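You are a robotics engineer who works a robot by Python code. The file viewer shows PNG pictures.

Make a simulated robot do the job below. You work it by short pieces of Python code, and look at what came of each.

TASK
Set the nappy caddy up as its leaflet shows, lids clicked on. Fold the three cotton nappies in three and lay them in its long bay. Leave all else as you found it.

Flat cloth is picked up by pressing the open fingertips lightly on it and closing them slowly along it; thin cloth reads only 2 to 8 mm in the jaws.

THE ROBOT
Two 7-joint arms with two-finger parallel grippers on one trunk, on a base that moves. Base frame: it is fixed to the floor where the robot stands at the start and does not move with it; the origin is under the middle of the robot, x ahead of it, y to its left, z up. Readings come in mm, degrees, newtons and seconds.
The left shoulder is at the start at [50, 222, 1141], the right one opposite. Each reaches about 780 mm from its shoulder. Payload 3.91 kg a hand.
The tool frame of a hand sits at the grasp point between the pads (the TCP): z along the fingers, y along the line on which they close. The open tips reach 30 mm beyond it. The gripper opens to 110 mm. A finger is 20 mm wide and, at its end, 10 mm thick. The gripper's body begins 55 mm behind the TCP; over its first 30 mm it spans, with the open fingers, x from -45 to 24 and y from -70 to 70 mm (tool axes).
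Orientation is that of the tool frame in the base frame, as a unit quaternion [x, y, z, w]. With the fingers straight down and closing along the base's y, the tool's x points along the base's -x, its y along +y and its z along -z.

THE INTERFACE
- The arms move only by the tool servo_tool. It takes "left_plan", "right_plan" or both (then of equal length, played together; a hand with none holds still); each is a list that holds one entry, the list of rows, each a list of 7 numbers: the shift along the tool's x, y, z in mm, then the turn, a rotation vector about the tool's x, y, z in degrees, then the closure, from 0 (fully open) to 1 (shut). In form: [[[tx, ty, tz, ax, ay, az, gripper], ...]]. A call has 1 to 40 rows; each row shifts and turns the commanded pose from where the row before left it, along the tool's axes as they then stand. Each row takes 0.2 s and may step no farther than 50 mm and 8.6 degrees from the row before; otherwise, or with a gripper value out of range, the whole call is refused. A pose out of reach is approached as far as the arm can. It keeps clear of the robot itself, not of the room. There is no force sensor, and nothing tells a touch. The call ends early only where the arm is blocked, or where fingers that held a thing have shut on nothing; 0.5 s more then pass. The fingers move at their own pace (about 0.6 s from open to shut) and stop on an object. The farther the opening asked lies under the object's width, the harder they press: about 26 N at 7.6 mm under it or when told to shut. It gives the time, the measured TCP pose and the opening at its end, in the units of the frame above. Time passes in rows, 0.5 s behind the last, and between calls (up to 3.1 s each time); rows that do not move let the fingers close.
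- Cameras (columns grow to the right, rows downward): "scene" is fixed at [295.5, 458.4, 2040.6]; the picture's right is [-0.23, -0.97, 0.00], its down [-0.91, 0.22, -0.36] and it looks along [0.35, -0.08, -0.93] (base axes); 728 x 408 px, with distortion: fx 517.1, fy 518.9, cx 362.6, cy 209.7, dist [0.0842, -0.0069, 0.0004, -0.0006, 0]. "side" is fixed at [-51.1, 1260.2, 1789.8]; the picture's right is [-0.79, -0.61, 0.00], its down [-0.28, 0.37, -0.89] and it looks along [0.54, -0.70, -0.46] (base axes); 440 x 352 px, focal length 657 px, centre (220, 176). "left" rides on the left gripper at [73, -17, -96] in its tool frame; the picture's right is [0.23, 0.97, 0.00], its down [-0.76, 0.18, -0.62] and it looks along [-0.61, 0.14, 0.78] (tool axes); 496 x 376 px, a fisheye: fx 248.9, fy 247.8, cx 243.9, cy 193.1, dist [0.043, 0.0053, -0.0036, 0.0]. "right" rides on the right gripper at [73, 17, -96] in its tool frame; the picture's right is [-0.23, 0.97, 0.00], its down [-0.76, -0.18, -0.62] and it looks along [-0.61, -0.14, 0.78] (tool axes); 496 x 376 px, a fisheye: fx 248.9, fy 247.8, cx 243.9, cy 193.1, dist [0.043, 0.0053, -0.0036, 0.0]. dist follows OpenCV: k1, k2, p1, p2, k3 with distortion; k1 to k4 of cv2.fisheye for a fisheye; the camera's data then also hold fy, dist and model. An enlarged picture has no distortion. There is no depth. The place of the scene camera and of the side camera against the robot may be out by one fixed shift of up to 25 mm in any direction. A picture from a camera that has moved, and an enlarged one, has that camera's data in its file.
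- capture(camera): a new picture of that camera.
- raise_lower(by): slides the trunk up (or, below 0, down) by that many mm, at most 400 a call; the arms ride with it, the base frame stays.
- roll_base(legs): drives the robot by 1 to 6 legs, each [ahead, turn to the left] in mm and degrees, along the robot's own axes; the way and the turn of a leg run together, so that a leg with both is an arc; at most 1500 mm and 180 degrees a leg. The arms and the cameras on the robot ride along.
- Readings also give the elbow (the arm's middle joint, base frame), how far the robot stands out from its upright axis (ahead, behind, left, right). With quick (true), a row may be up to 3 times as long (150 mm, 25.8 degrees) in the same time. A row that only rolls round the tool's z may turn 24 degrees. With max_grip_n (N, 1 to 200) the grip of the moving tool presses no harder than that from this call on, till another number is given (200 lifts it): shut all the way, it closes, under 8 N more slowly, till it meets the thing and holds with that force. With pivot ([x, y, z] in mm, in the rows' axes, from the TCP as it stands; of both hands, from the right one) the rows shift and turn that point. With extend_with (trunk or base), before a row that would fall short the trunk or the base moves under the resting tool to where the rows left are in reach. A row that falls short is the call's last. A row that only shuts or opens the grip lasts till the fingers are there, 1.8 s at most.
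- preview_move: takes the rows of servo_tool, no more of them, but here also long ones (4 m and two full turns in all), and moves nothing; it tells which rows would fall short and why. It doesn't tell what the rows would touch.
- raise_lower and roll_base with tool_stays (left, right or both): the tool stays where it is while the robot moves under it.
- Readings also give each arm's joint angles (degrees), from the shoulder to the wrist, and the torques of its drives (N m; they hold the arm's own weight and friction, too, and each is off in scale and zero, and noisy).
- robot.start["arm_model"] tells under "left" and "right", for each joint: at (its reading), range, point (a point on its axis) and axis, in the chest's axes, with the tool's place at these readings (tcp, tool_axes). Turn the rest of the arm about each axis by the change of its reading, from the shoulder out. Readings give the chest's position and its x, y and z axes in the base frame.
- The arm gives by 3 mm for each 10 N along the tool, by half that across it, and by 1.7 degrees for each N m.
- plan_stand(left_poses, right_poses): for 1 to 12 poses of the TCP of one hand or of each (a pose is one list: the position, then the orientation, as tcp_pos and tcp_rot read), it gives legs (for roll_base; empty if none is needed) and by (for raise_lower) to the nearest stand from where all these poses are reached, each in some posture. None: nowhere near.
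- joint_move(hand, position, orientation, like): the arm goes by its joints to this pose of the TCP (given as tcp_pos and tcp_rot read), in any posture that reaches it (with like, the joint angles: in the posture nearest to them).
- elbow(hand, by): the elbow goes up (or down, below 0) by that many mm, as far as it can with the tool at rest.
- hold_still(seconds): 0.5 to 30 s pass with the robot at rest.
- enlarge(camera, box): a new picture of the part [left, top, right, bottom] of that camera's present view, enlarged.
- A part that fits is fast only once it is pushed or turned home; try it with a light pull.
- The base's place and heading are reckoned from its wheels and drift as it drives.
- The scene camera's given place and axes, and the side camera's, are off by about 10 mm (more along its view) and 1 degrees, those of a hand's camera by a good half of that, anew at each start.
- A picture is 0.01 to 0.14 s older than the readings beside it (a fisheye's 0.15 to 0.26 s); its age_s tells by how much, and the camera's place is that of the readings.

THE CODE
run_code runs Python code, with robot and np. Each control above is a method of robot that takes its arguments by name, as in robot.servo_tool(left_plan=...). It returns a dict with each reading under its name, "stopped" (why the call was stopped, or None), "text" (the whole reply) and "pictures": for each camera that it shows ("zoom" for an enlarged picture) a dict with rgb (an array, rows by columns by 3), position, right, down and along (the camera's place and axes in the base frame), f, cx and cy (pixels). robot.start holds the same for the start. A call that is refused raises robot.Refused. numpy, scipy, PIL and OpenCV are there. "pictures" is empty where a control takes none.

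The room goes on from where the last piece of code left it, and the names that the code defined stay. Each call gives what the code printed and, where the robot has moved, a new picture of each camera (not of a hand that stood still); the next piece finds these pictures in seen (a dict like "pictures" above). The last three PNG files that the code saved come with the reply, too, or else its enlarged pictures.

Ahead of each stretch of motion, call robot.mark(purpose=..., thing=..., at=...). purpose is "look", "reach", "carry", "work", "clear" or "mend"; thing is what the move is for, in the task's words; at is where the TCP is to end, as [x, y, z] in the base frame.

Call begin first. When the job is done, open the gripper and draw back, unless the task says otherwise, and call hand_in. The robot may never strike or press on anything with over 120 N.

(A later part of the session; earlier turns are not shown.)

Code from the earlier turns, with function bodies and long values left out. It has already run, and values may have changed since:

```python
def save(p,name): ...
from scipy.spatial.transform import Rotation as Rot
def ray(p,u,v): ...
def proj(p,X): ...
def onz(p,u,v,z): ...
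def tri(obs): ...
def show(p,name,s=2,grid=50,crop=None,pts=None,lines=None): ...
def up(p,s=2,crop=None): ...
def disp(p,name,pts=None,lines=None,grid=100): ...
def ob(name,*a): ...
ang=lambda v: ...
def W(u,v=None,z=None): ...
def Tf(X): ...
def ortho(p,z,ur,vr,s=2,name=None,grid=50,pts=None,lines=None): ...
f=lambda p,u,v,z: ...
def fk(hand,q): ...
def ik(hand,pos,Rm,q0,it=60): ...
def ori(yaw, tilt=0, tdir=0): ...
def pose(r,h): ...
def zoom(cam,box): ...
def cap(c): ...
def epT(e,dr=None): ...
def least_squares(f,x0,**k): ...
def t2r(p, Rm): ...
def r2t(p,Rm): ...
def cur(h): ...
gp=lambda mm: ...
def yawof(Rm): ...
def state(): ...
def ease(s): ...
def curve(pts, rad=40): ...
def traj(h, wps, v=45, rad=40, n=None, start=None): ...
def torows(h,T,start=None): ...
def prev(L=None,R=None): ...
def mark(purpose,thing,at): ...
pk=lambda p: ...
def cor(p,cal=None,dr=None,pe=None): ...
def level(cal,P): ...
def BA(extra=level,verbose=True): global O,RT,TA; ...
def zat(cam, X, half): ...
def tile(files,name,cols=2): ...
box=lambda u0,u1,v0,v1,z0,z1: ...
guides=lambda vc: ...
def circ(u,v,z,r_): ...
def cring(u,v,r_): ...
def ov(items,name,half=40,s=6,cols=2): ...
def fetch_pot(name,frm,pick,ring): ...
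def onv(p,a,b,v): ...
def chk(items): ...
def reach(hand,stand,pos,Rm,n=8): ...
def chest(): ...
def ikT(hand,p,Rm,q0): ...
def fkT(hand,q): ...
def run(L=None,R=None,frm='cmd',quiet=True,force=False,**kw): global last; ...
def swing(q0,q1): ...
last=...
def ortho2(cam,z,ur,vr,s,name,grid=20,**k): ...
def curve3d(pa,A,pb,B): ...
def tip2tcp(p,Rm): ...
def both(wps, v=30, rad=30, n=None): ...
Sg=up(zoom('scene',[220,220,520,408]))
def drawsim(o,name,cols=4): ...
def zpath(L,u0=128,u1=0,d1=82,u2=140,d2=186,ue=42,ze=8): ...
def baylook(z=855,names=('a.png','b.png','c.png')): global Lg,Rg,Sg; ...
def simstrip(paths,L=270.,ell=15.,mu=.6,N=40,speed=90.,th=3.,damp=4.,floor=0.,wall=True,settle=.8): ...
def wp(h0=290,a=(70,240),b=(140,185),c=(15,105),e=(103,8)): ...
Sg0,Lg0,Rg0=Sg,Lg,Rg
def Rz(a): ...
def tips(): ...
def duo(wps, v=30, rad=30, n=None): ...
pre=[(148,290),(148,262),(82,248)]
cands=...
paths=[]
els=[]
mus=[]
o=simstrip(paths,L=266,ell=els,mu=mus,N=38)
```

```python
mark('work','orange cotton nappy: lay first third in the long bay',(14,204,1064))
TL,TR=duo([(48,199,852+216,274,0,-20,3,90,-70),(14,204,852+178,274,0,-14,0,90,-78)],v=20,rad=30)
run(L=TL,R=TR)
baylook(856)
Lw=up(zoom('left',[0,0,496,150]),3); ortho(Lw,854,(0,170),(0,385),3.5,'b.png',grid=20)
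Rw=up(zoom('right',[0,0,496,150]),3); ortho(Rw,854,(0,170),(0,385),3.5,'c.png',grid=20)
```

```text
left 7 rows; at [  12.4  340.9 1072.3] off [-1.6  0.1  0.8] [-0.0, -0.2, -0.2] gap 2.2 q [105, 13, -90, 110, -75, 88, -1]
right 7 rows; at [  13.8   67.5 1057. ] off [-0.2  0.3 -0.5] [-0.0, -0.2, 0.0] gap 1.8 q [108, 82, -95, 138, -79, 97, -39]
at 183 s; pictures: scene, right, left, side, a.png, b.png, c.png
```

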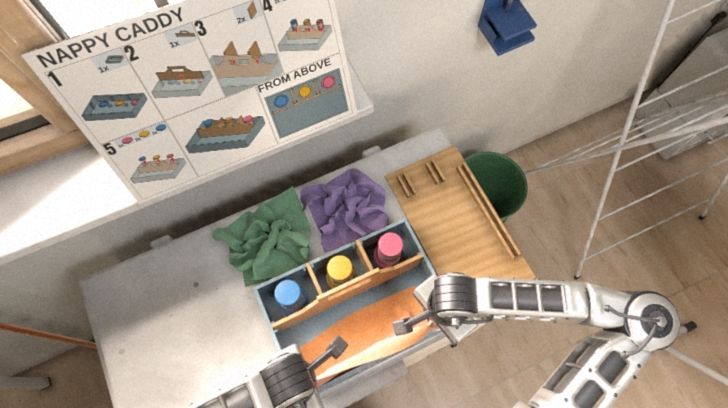

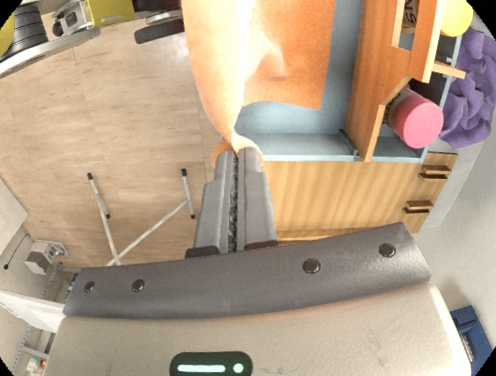

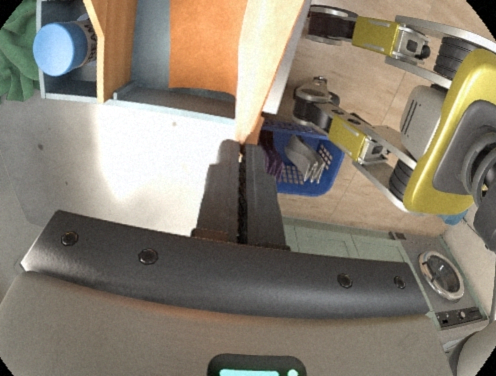

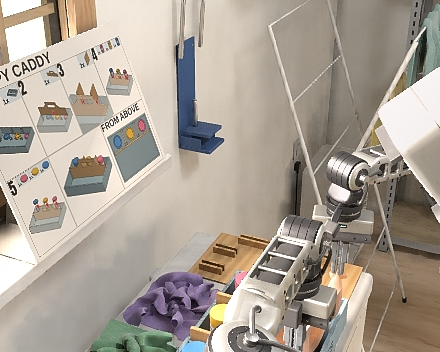

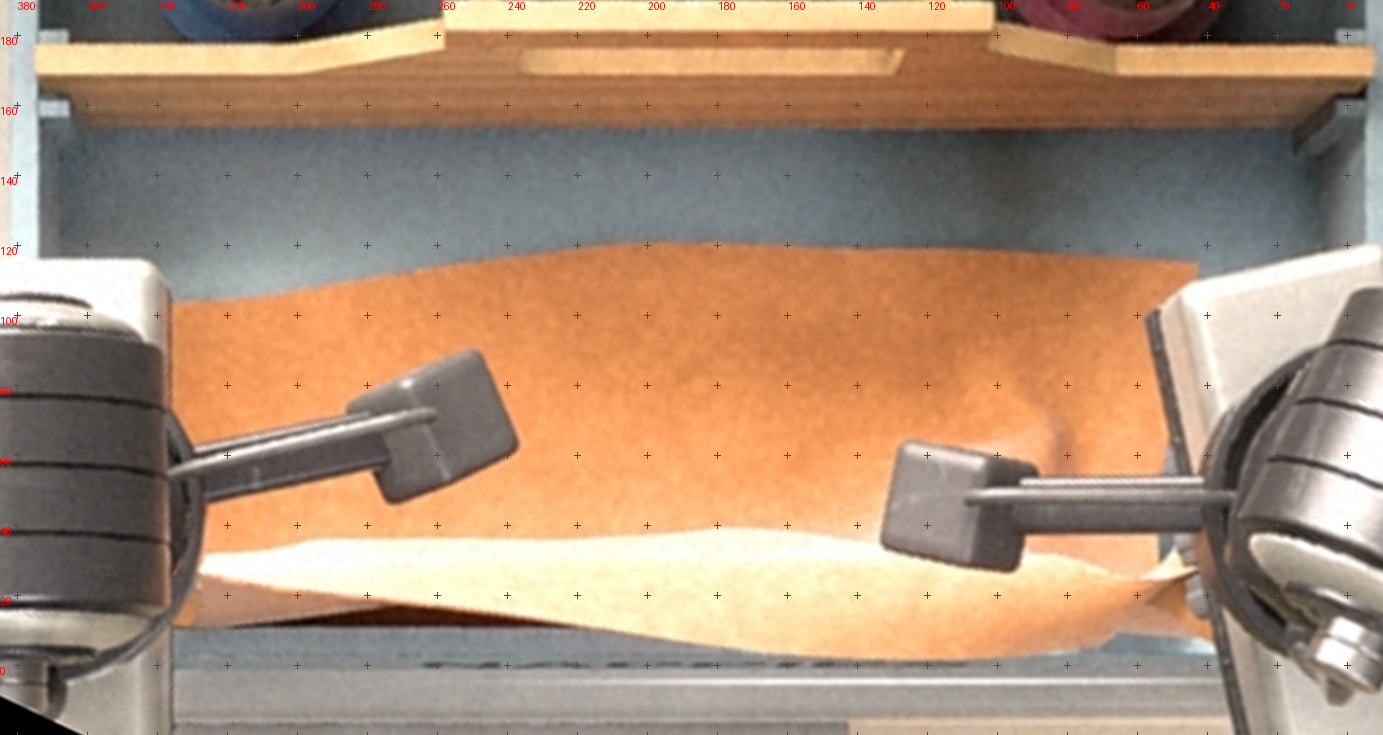

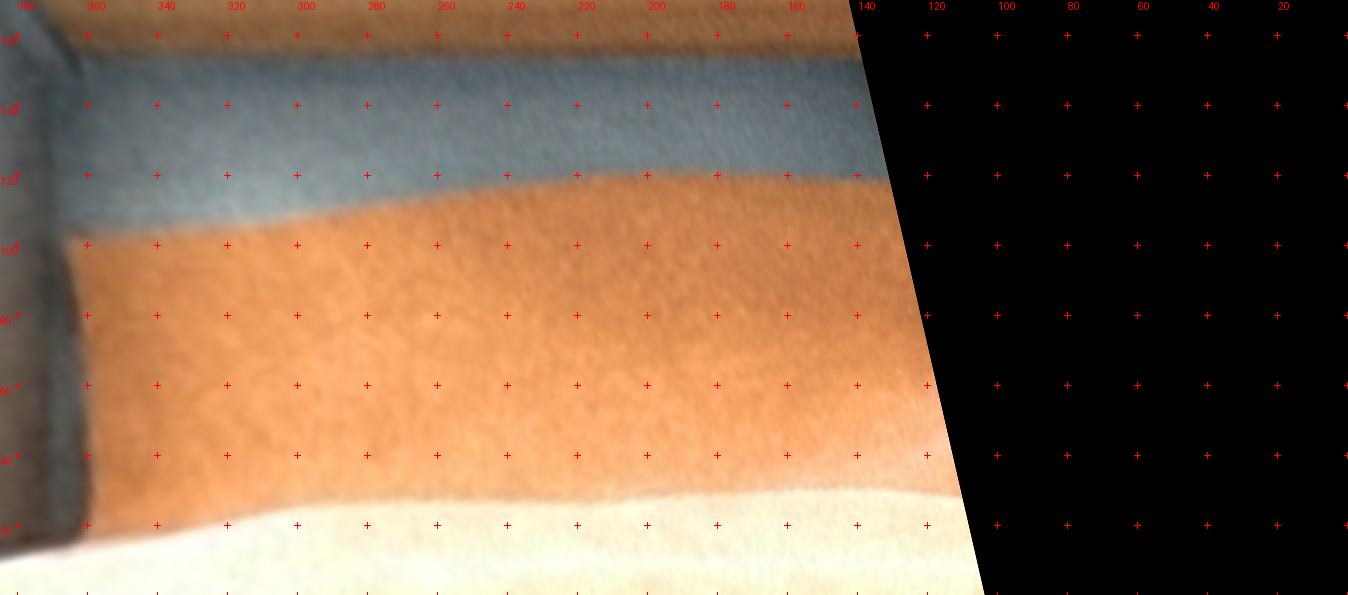

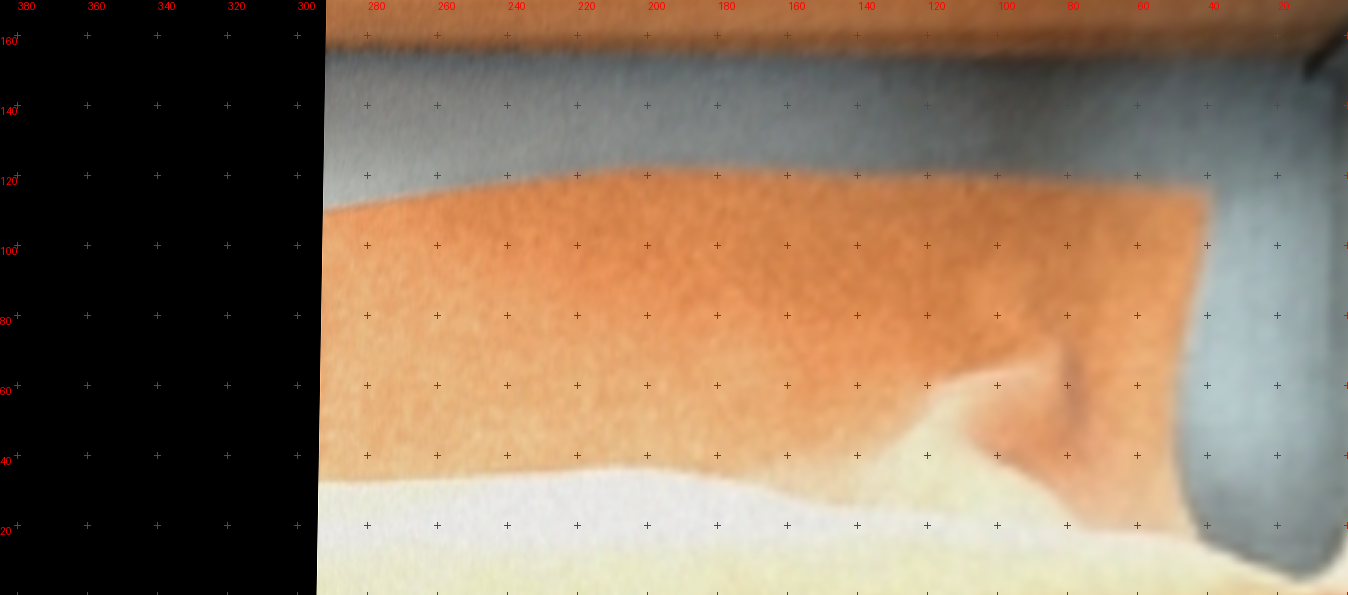

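```python
pre2=[(126,290),(126,262),(82,240),(48,214),(14,178)]
cands=[[(18,157),(70,130),(112,92),(116,55),(82,26),(50,12)],
       [(25,160),(80,132),(120,95),(122,55),(85,26),(50,12)],
       [(20,158),(75,130),(120,85),(125,45),(90,22),(55,12)],
       [(30,160),(85,130),(125,85),(125,50),(90,24),(55,12)]]
paths=[];els=[];mus=[]
for el,mu in ((13,.6),(17,.6),(21,.6)):
    for c_ in cands: paths.append(pre2+c_); els.append(el); mus.append(mu)
o=simstrip(paths,L=266,ell=els,mu=mus,N=38)
drawsim(o,'a.png',cols=4)
```

```text
at 183 s; pictures: a.png
```

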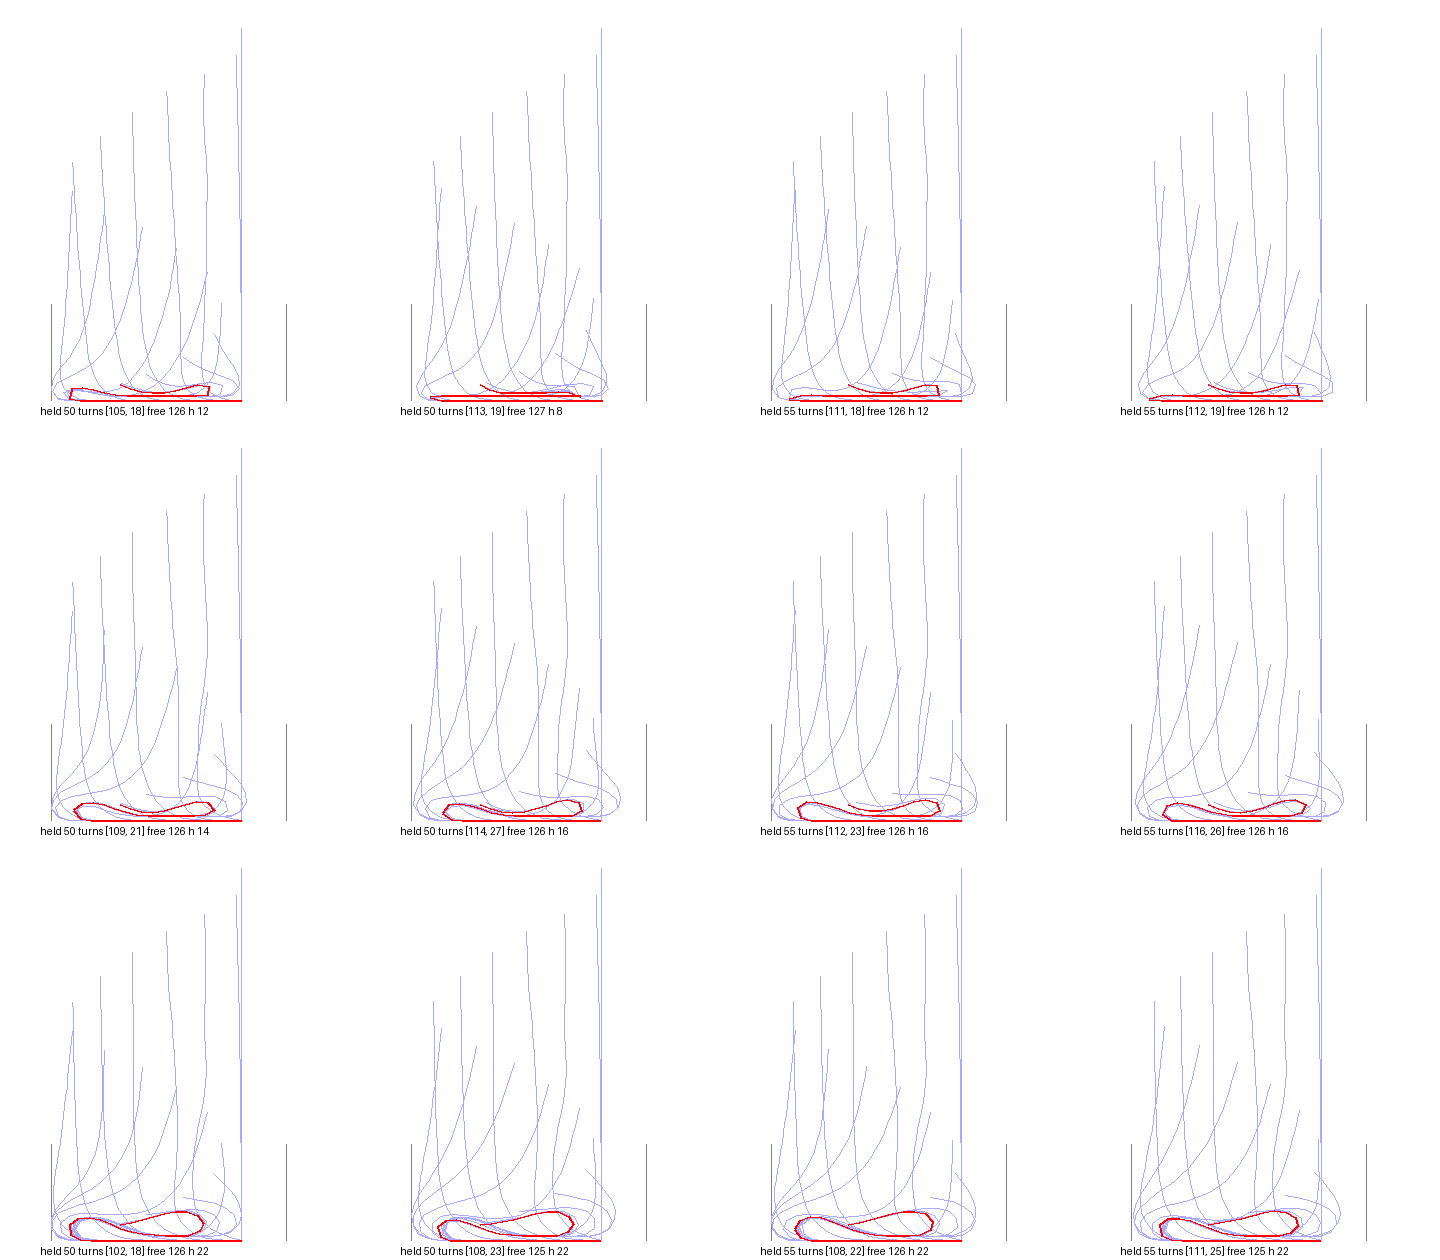

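```python
mark('work','orange cotton nappy: fold the middle third over',(119,204,971))
TL,TR=duo([(30,204,852+160,274,0,-12,0,90,-82),(85,204,852+130,274,-3,-10,5,90,-86),(125,204,852+85,274,-5,-8,8,90,-88)],v=20,rad=30)
run(L=TL,R=TR)
def baylook2(z=858):
    global Sg,Lw,Rw
    Sg=zoom('scene',[250,225,480,408]); ortho(Sg,z,(-20,190),(-10,385),3.5,'a.png',grid=20)
    Lw=up(zoom('left',[0,0,496,170]),2); Rw=up(zoom('right',[0,0,496,170]),2)
    disp(Lw,'b.png'); disp(Rw,'c.png')
baylook2()
```

```text
left 10 rows; at [121.2 340.8 975.7] off [-1.5 -0.2  0.6] [-0.1, 0.3, -0.3] gap 2.2 q [95, 9, -100, 93, -93, 78, -14]
right 10 rows; at [118.4  67.9 966.9] off [ 0.7  0.8 -0.2] [-0.0, 0.3, -0.1] gap 1.8 q [98, 72, -106, 121, -99, 77, -35]
at 185 s; pictures: scene, right, left, side, a.png, b.png, c.png
```

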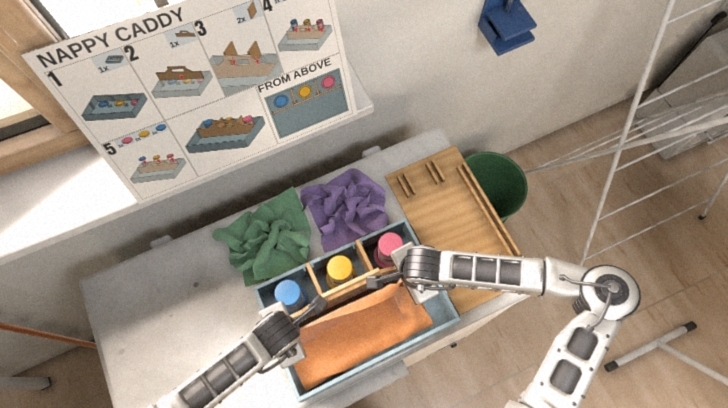

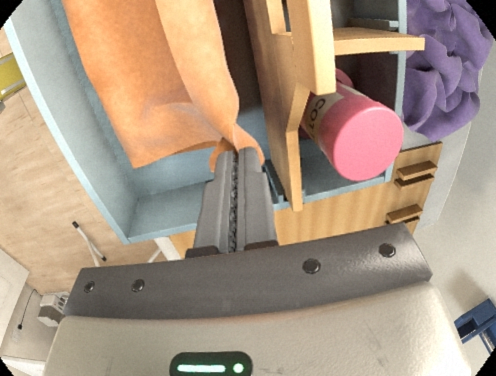

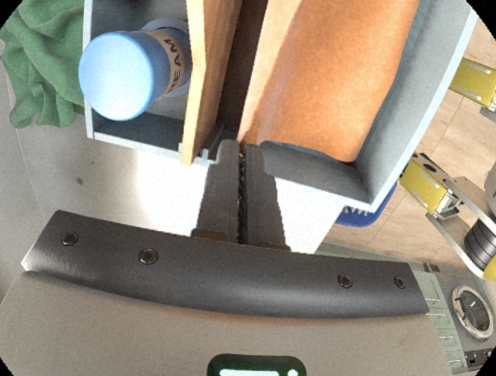

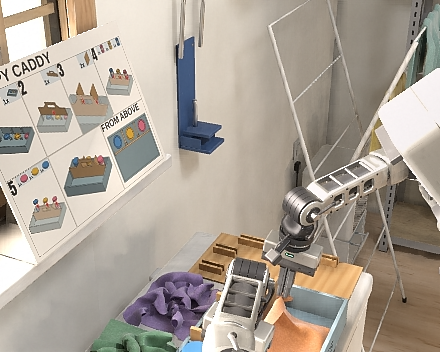

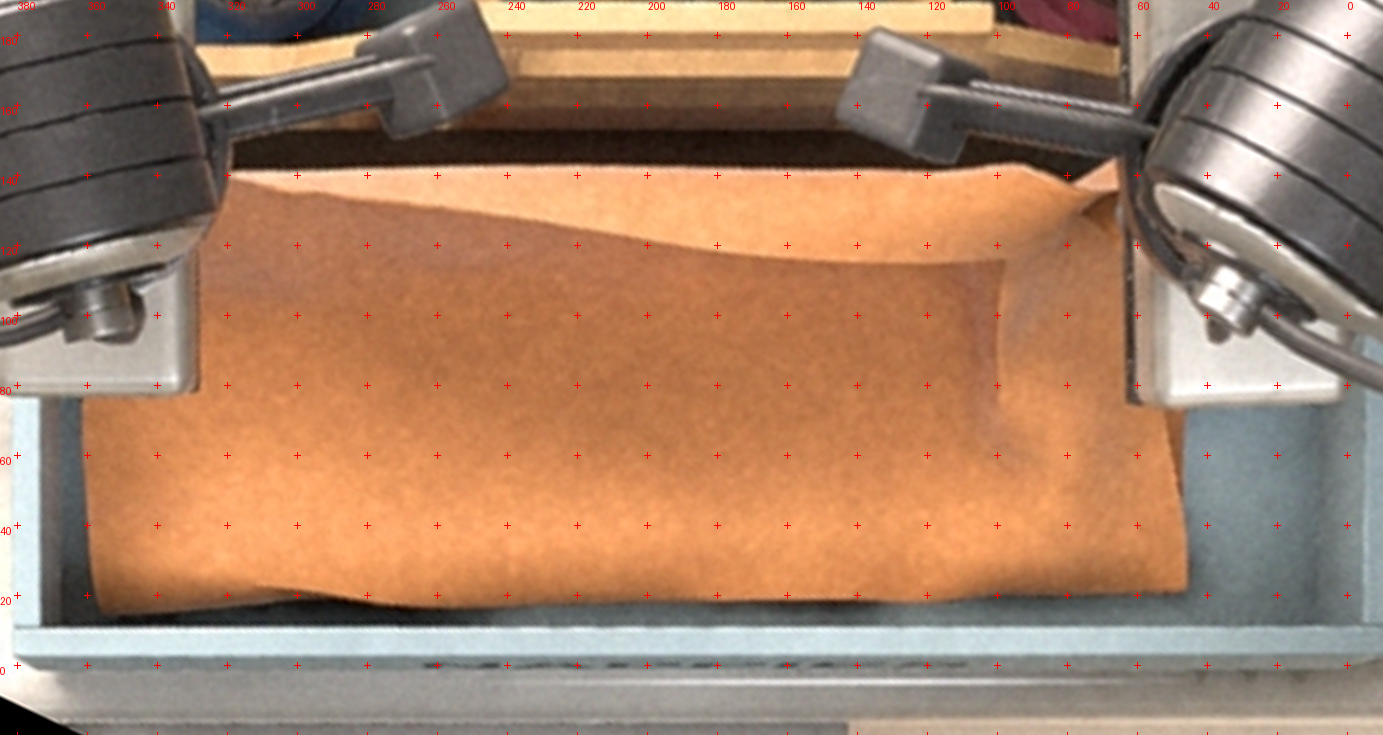

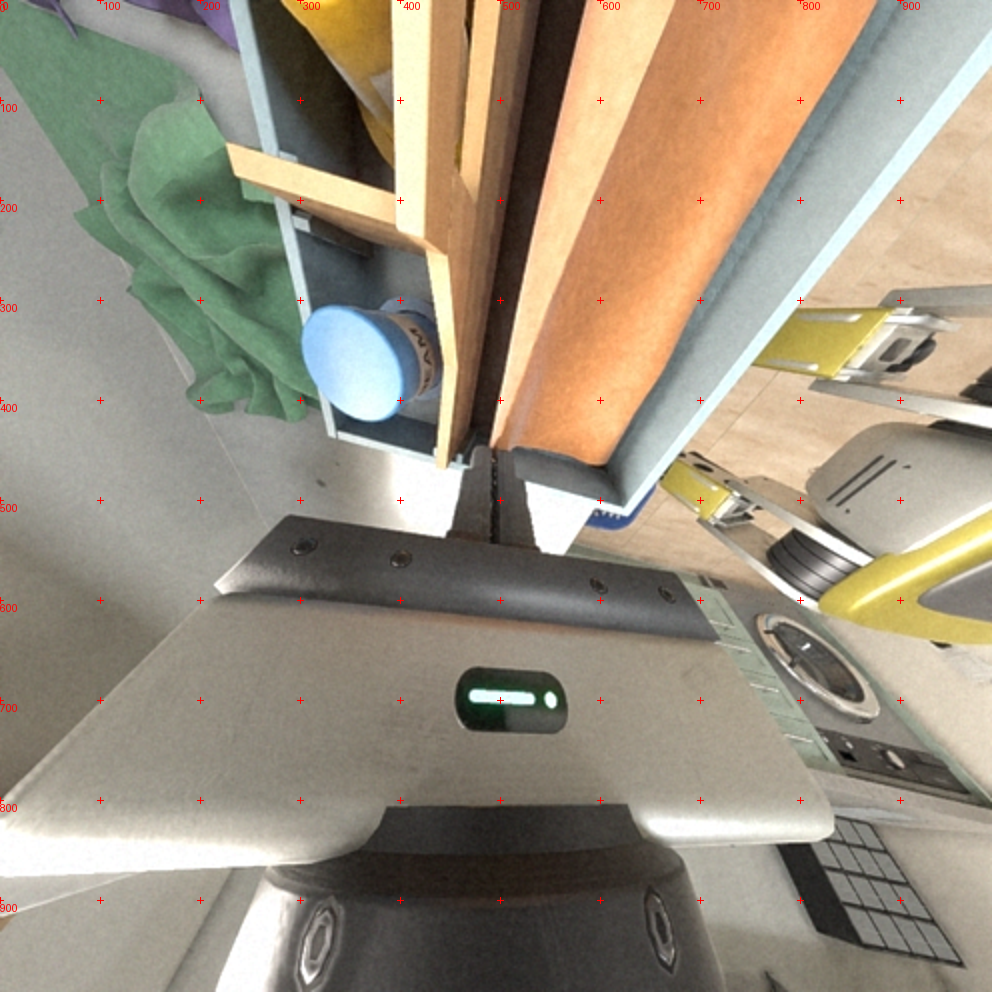

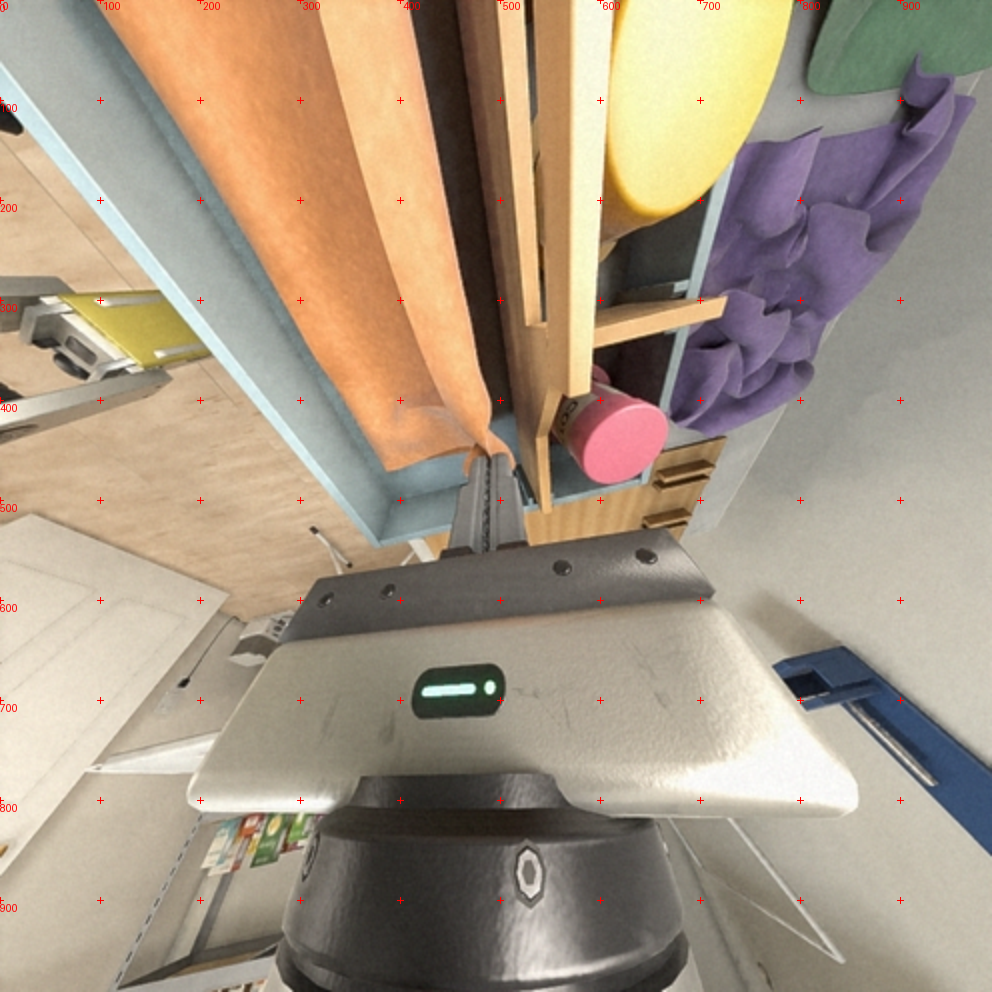

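```python
mark('work','orange cotton nappy: fold the last third over',(46,204,900))
TL,TR=duo([(127,204,852+50,274,-3,-5,8,90,-90),(92,204,852+25,274,5,-1,8,90,-90),(51,204,852+14,274,10,0,8,90,-90)],v=17,rad=25)
run(L=TL,R=TR)
def baylook2(z=858):
    global Sg,Lw,Rw
    Sg=zoom('scene',[250,225,480,408]); ortho(Sg,z,(-20,190),(-10,385),3.5,'a.png',grid=20)
    Lw=up(zoom('left',[130,0,360,200]),2); Rw=up(zoom('right',[130,0,360,200]),2)
    disp(Lw,'b.png'); disp(Rw,'c.png')
baylook2(862)
```

```text
left 9 rows; at [ 39.2 341.  901.1] off [-2.   0.1  1. ] [-0.2, 0.2, -0.3] gap 2.2 q [89, 10, -109, 108, -105, 73, 4]
right 9 rows; at [ 51.4  67.7 899.7] off [ 0.2  0.6 -0.4] [-0.0, 0.2, 0.1] gap 1.8 q [87, 78, -112, 132, -114, 70, -24]
at 188 s; pictures: scene, right, left, side, a.png, b.png, c.png
```

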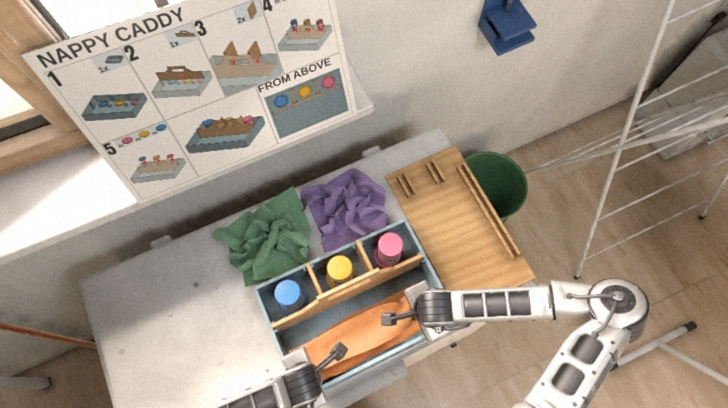

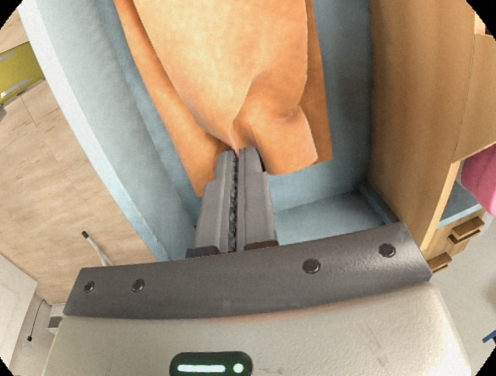

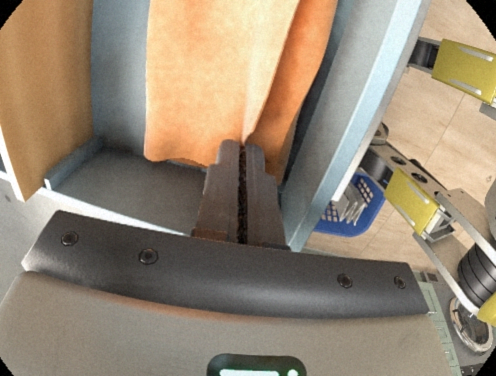

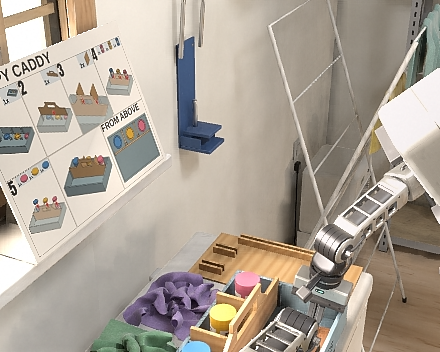

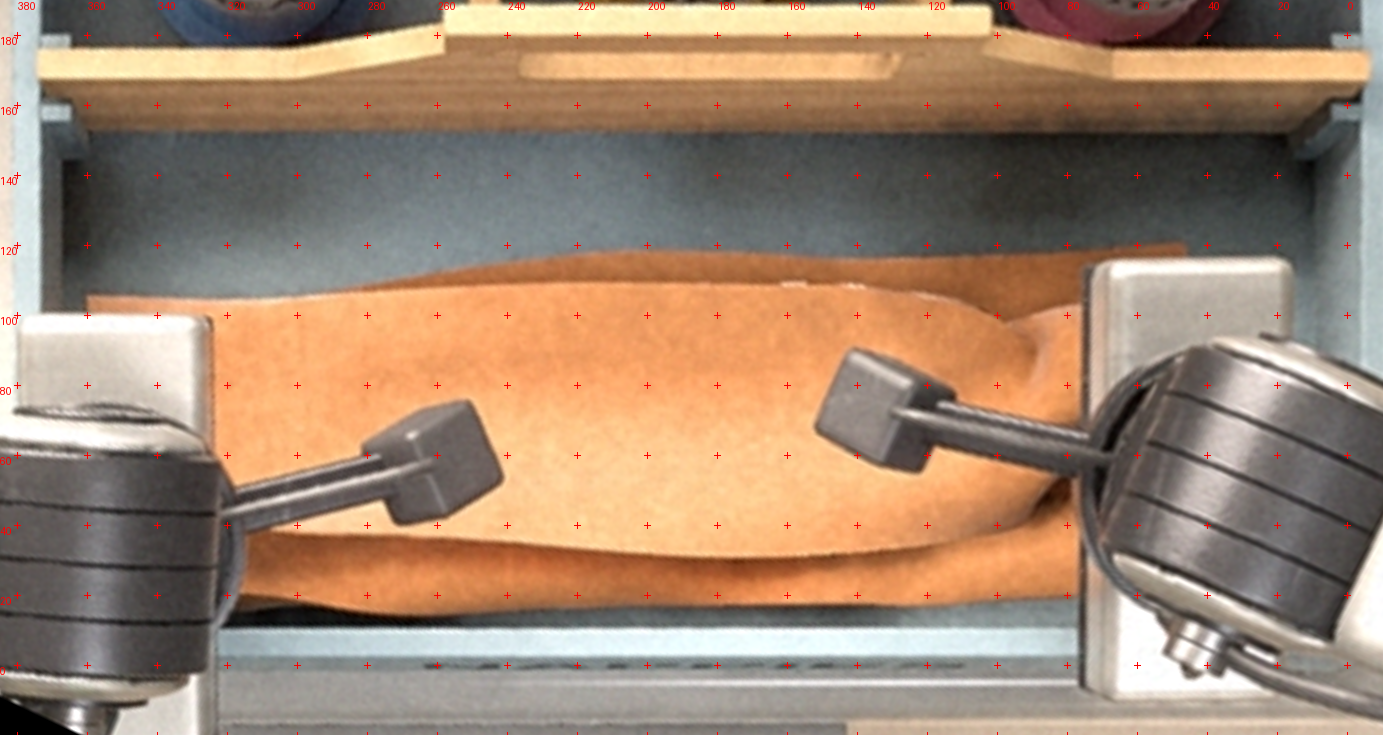

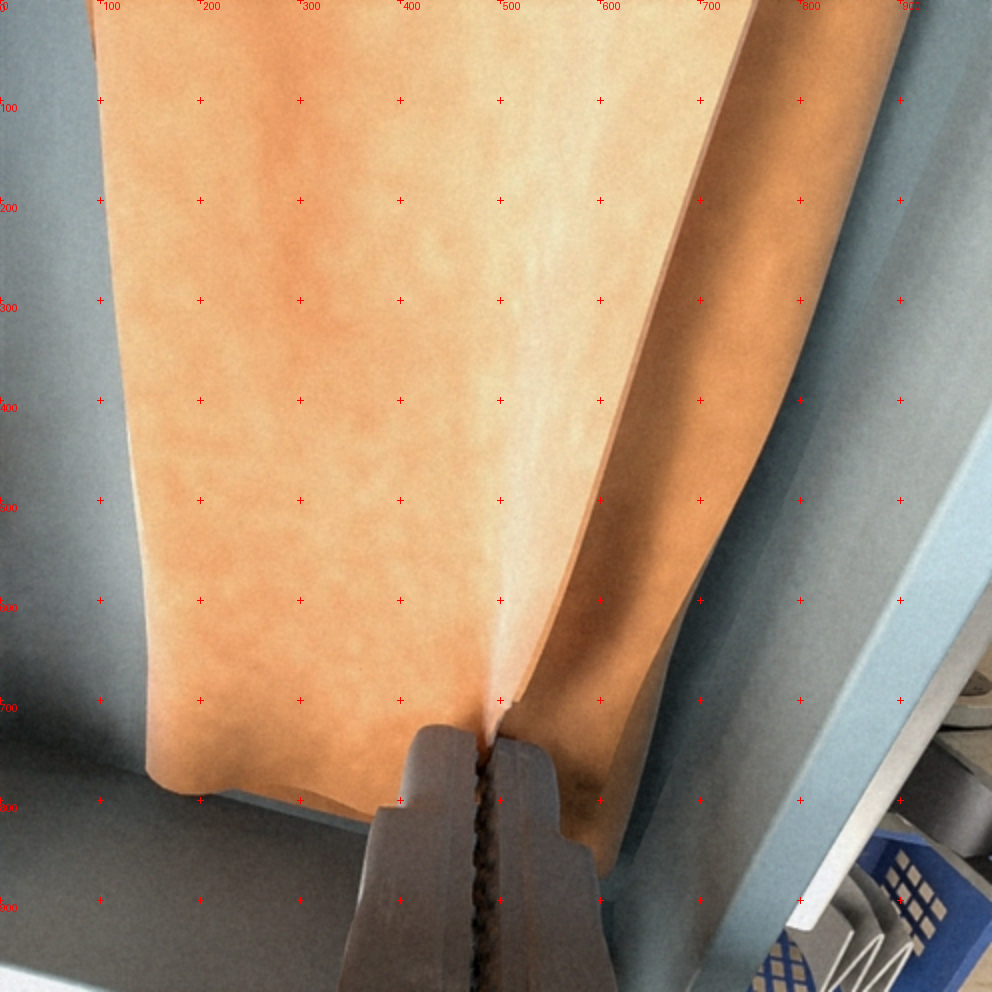

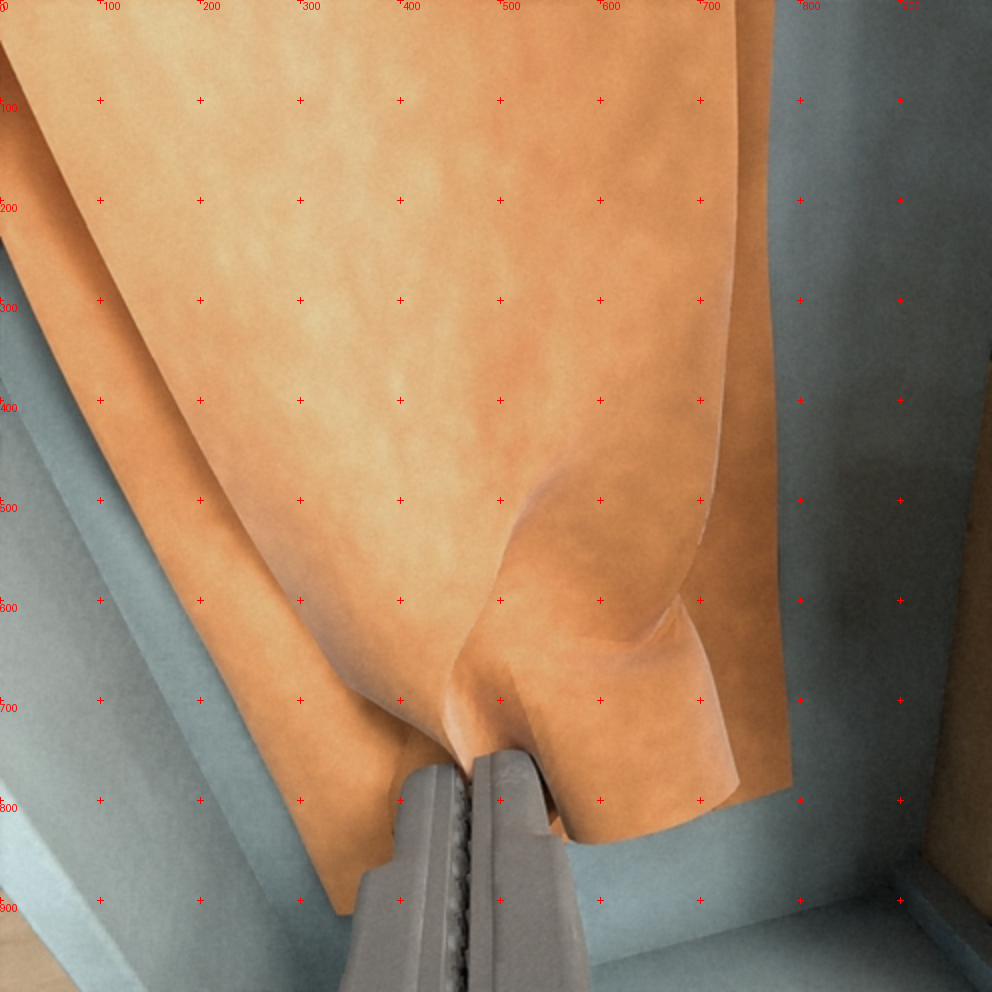

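```python
Gs=zat('scene',(365,310,860),70); ortho(Gs,850,(245,485),(170,450),4.2,'a.png',grid=20)
Ps=zat('scene',(365,100,860),70); ortho(Ps,850,(245,485),(-30,250),4.2,'b.png',grid=20)
Gd=up(zat('side',(365,200,860),110),2.5); disp(Gd,'c.png')
```

```text
at 188 s; pictures: a.png, b.png, c.png
```

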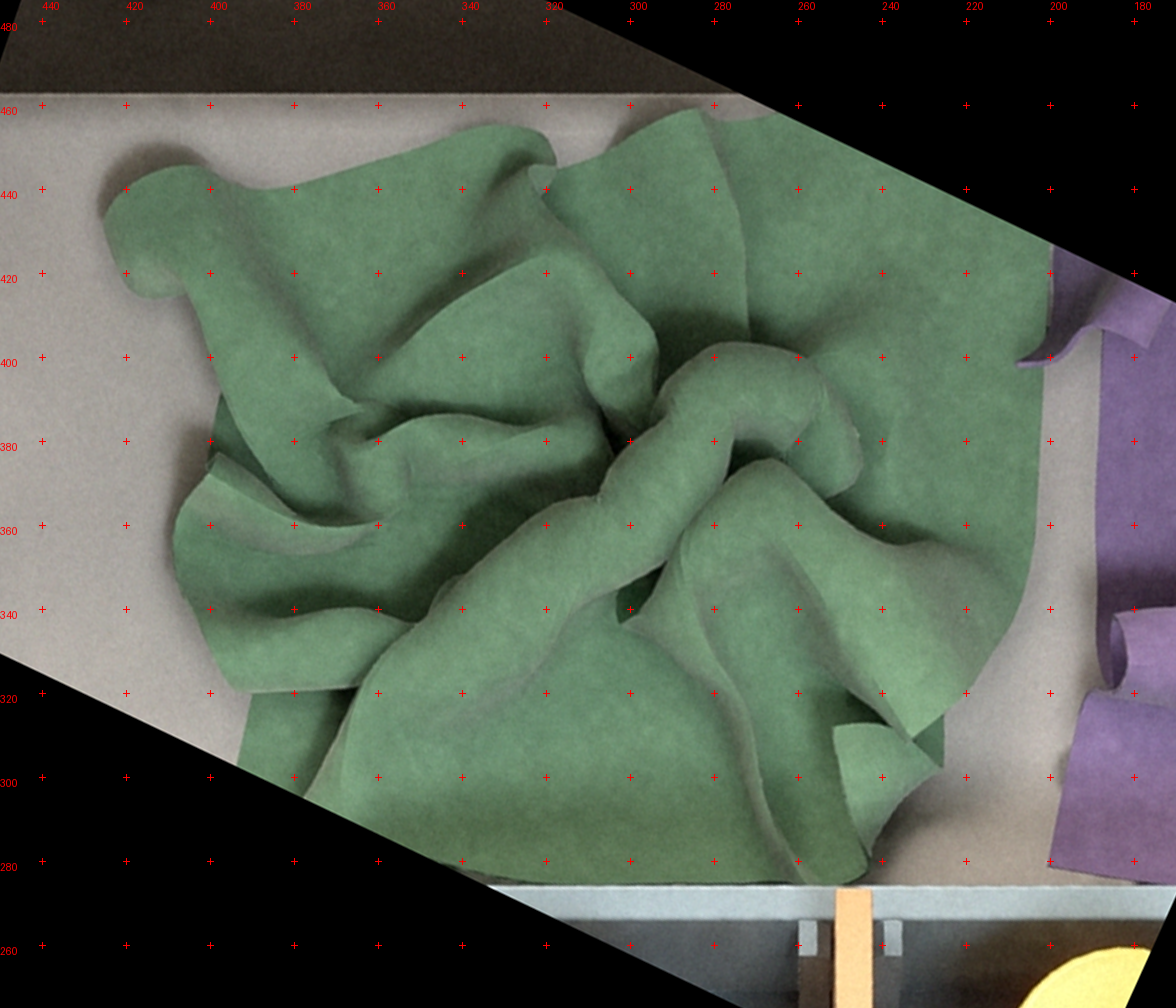

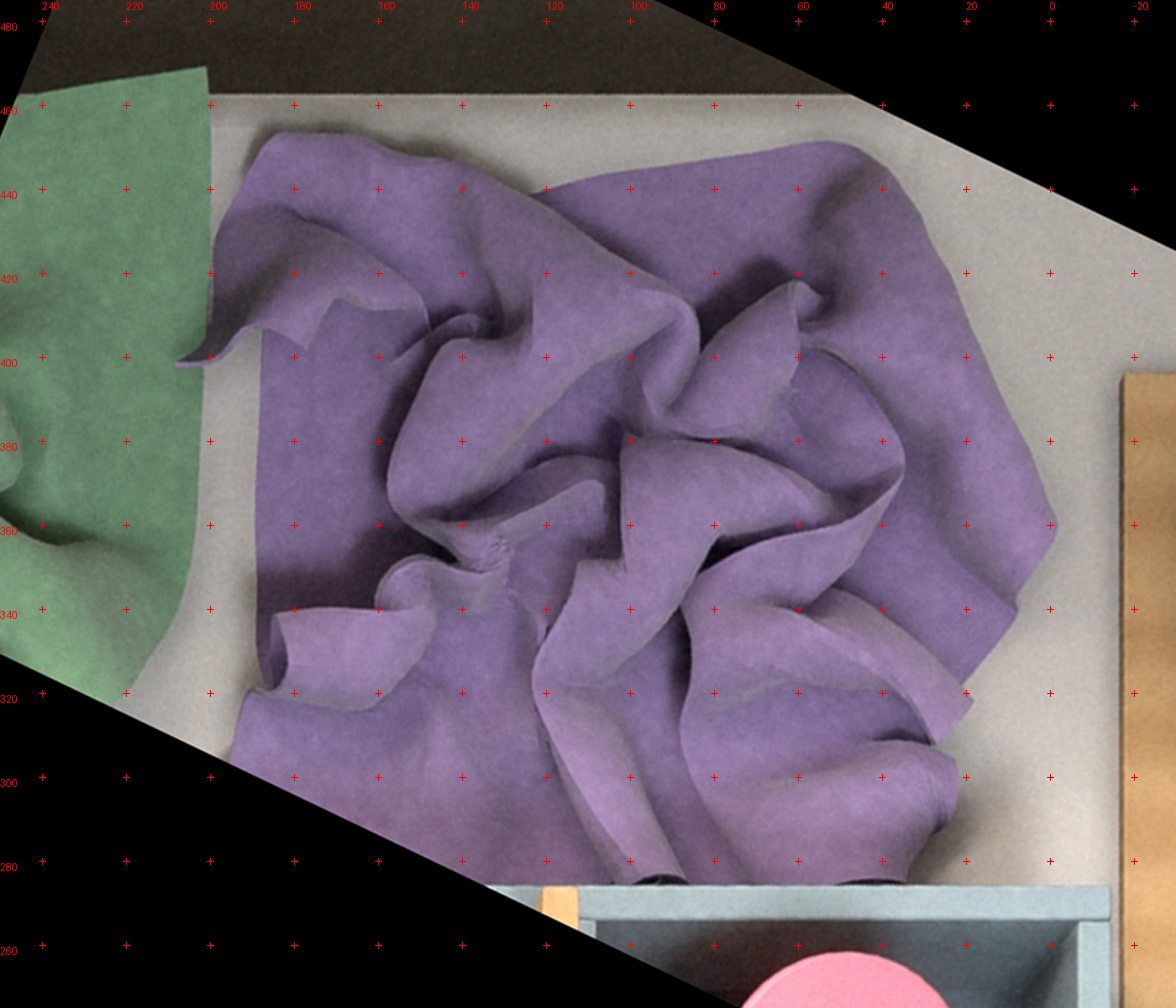

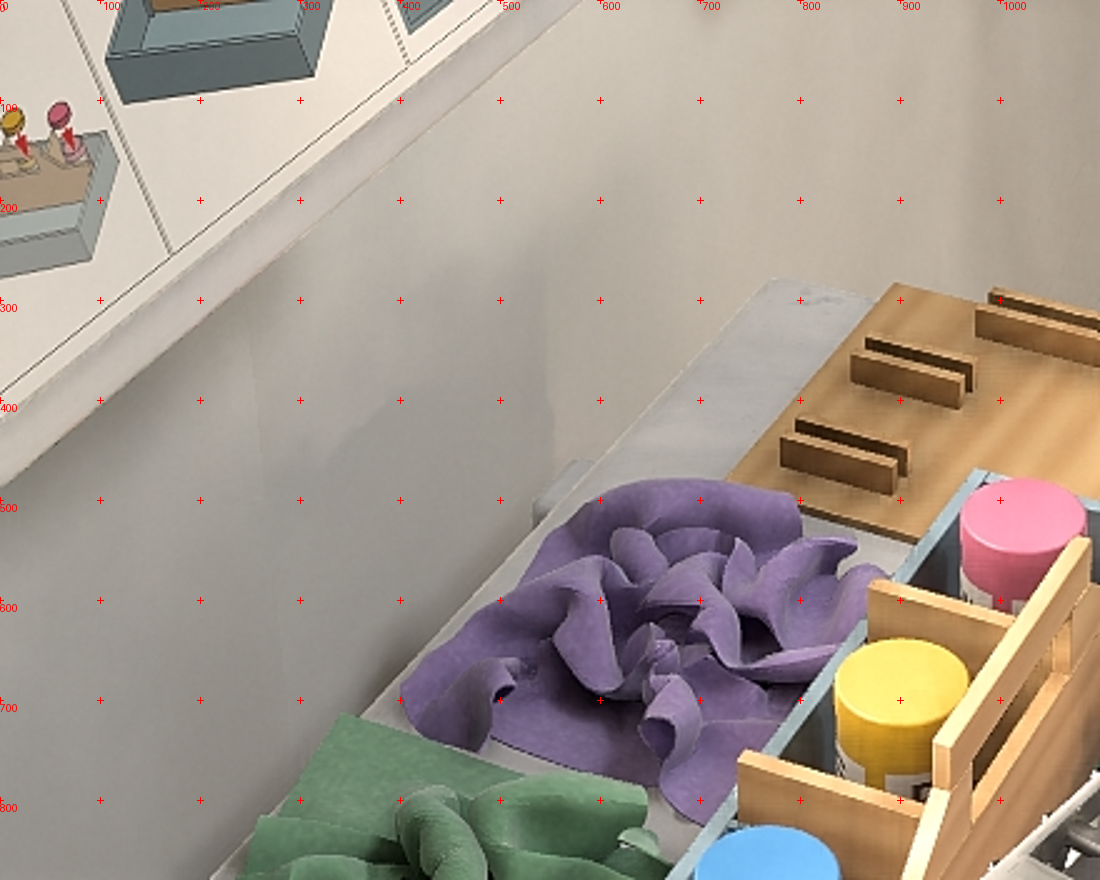

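```python
qL=np.array(last['left_joint angles']); qR=np.array(last['right_joint angles'])
for h,q in(('left',qL),('right',qR)):
    P,Rr,pts=fkT(h,q); print(h,np.round(P)); print(np.round(pts))
    q2=q.copy(); q2[3]=2; pts=fkT(h,q2)[2]; print('max',np.linalg.norm(pts[5]-pts[1]))
print(robot.plan_stand(left_poses=[list(t2r(np.array([295,385,880.]),ori(90))[0])+list(Rot.from_matrix(t2r(np.array([295,385,880.]),ori(90))[1]).as_quat())]))
```

```text
left [ 39. 341. 901.]
[[-277.  481. 1190.]
 [-286.  545. 1190.]
 [-201.  571. 1188.]
 [   4.  616. 1178.]
 [  20.  528. 1148.]
 [  13.  342. 1089.]
 [  21.  341. 1035.]]
max 586.2850828113867
right [ 51.  68. 900.]
[[-236.  168. 1190.]
 [-227.  104. 1190.]
 [-197.   20. 1189.]
 [-111. -170. 1179.]
 [ -56. -101. 1146.]
 [  26.   68. 1088.]
 [  33.   68. 1033.]]
max 586.1038096747842
{'stopped': None, 'text': 'legs: [[0.0, 45.0], [-106.1, 0.0], [0.0, -105.0]]\nby: -100.0', 'legs': [[0.0, 45.0], [-106.1, 0.0], [0.0, -105.0]], 'by': -100.0, 'pictures': {}}
at 188 s; pictures: scene, side
```

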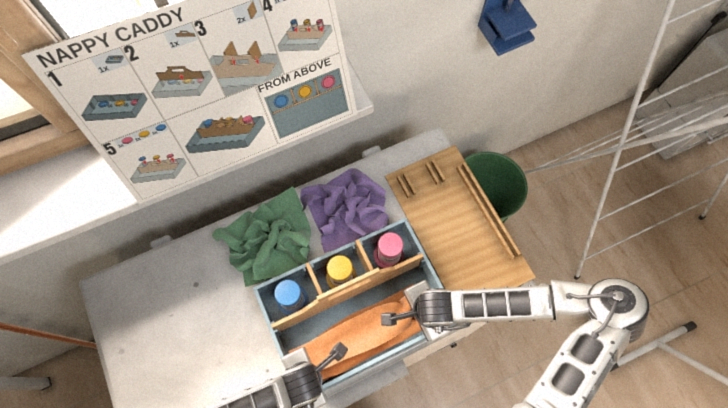

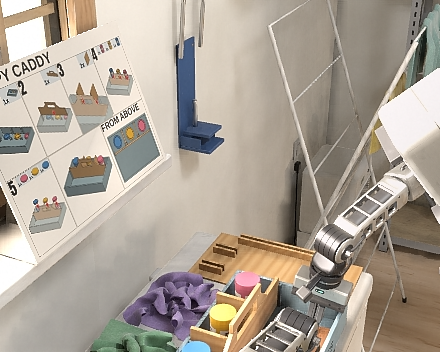

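```python
def crop(p,box,s=4):
    x0,y0,x1,y1=box; q=dict(p); q['rgb']=p['rgb'][y0:y1,x0:x1]; q['cx']=p['cx']-x0; q['cy']=p['cy']-y0; return up(q,s)
B1=crop(Lg0,(0,290,170,480),5); disp(B1,'a.png')
B2=up(zat('scene',(300,238,860),22),1.5); disp(B2,'b.png')
B3=up(zat('side',(300,238,870),36),2.5); disp(B3,'c.png')
```

```text
at 188 s; pictures: a.png, b.png, c.png
```

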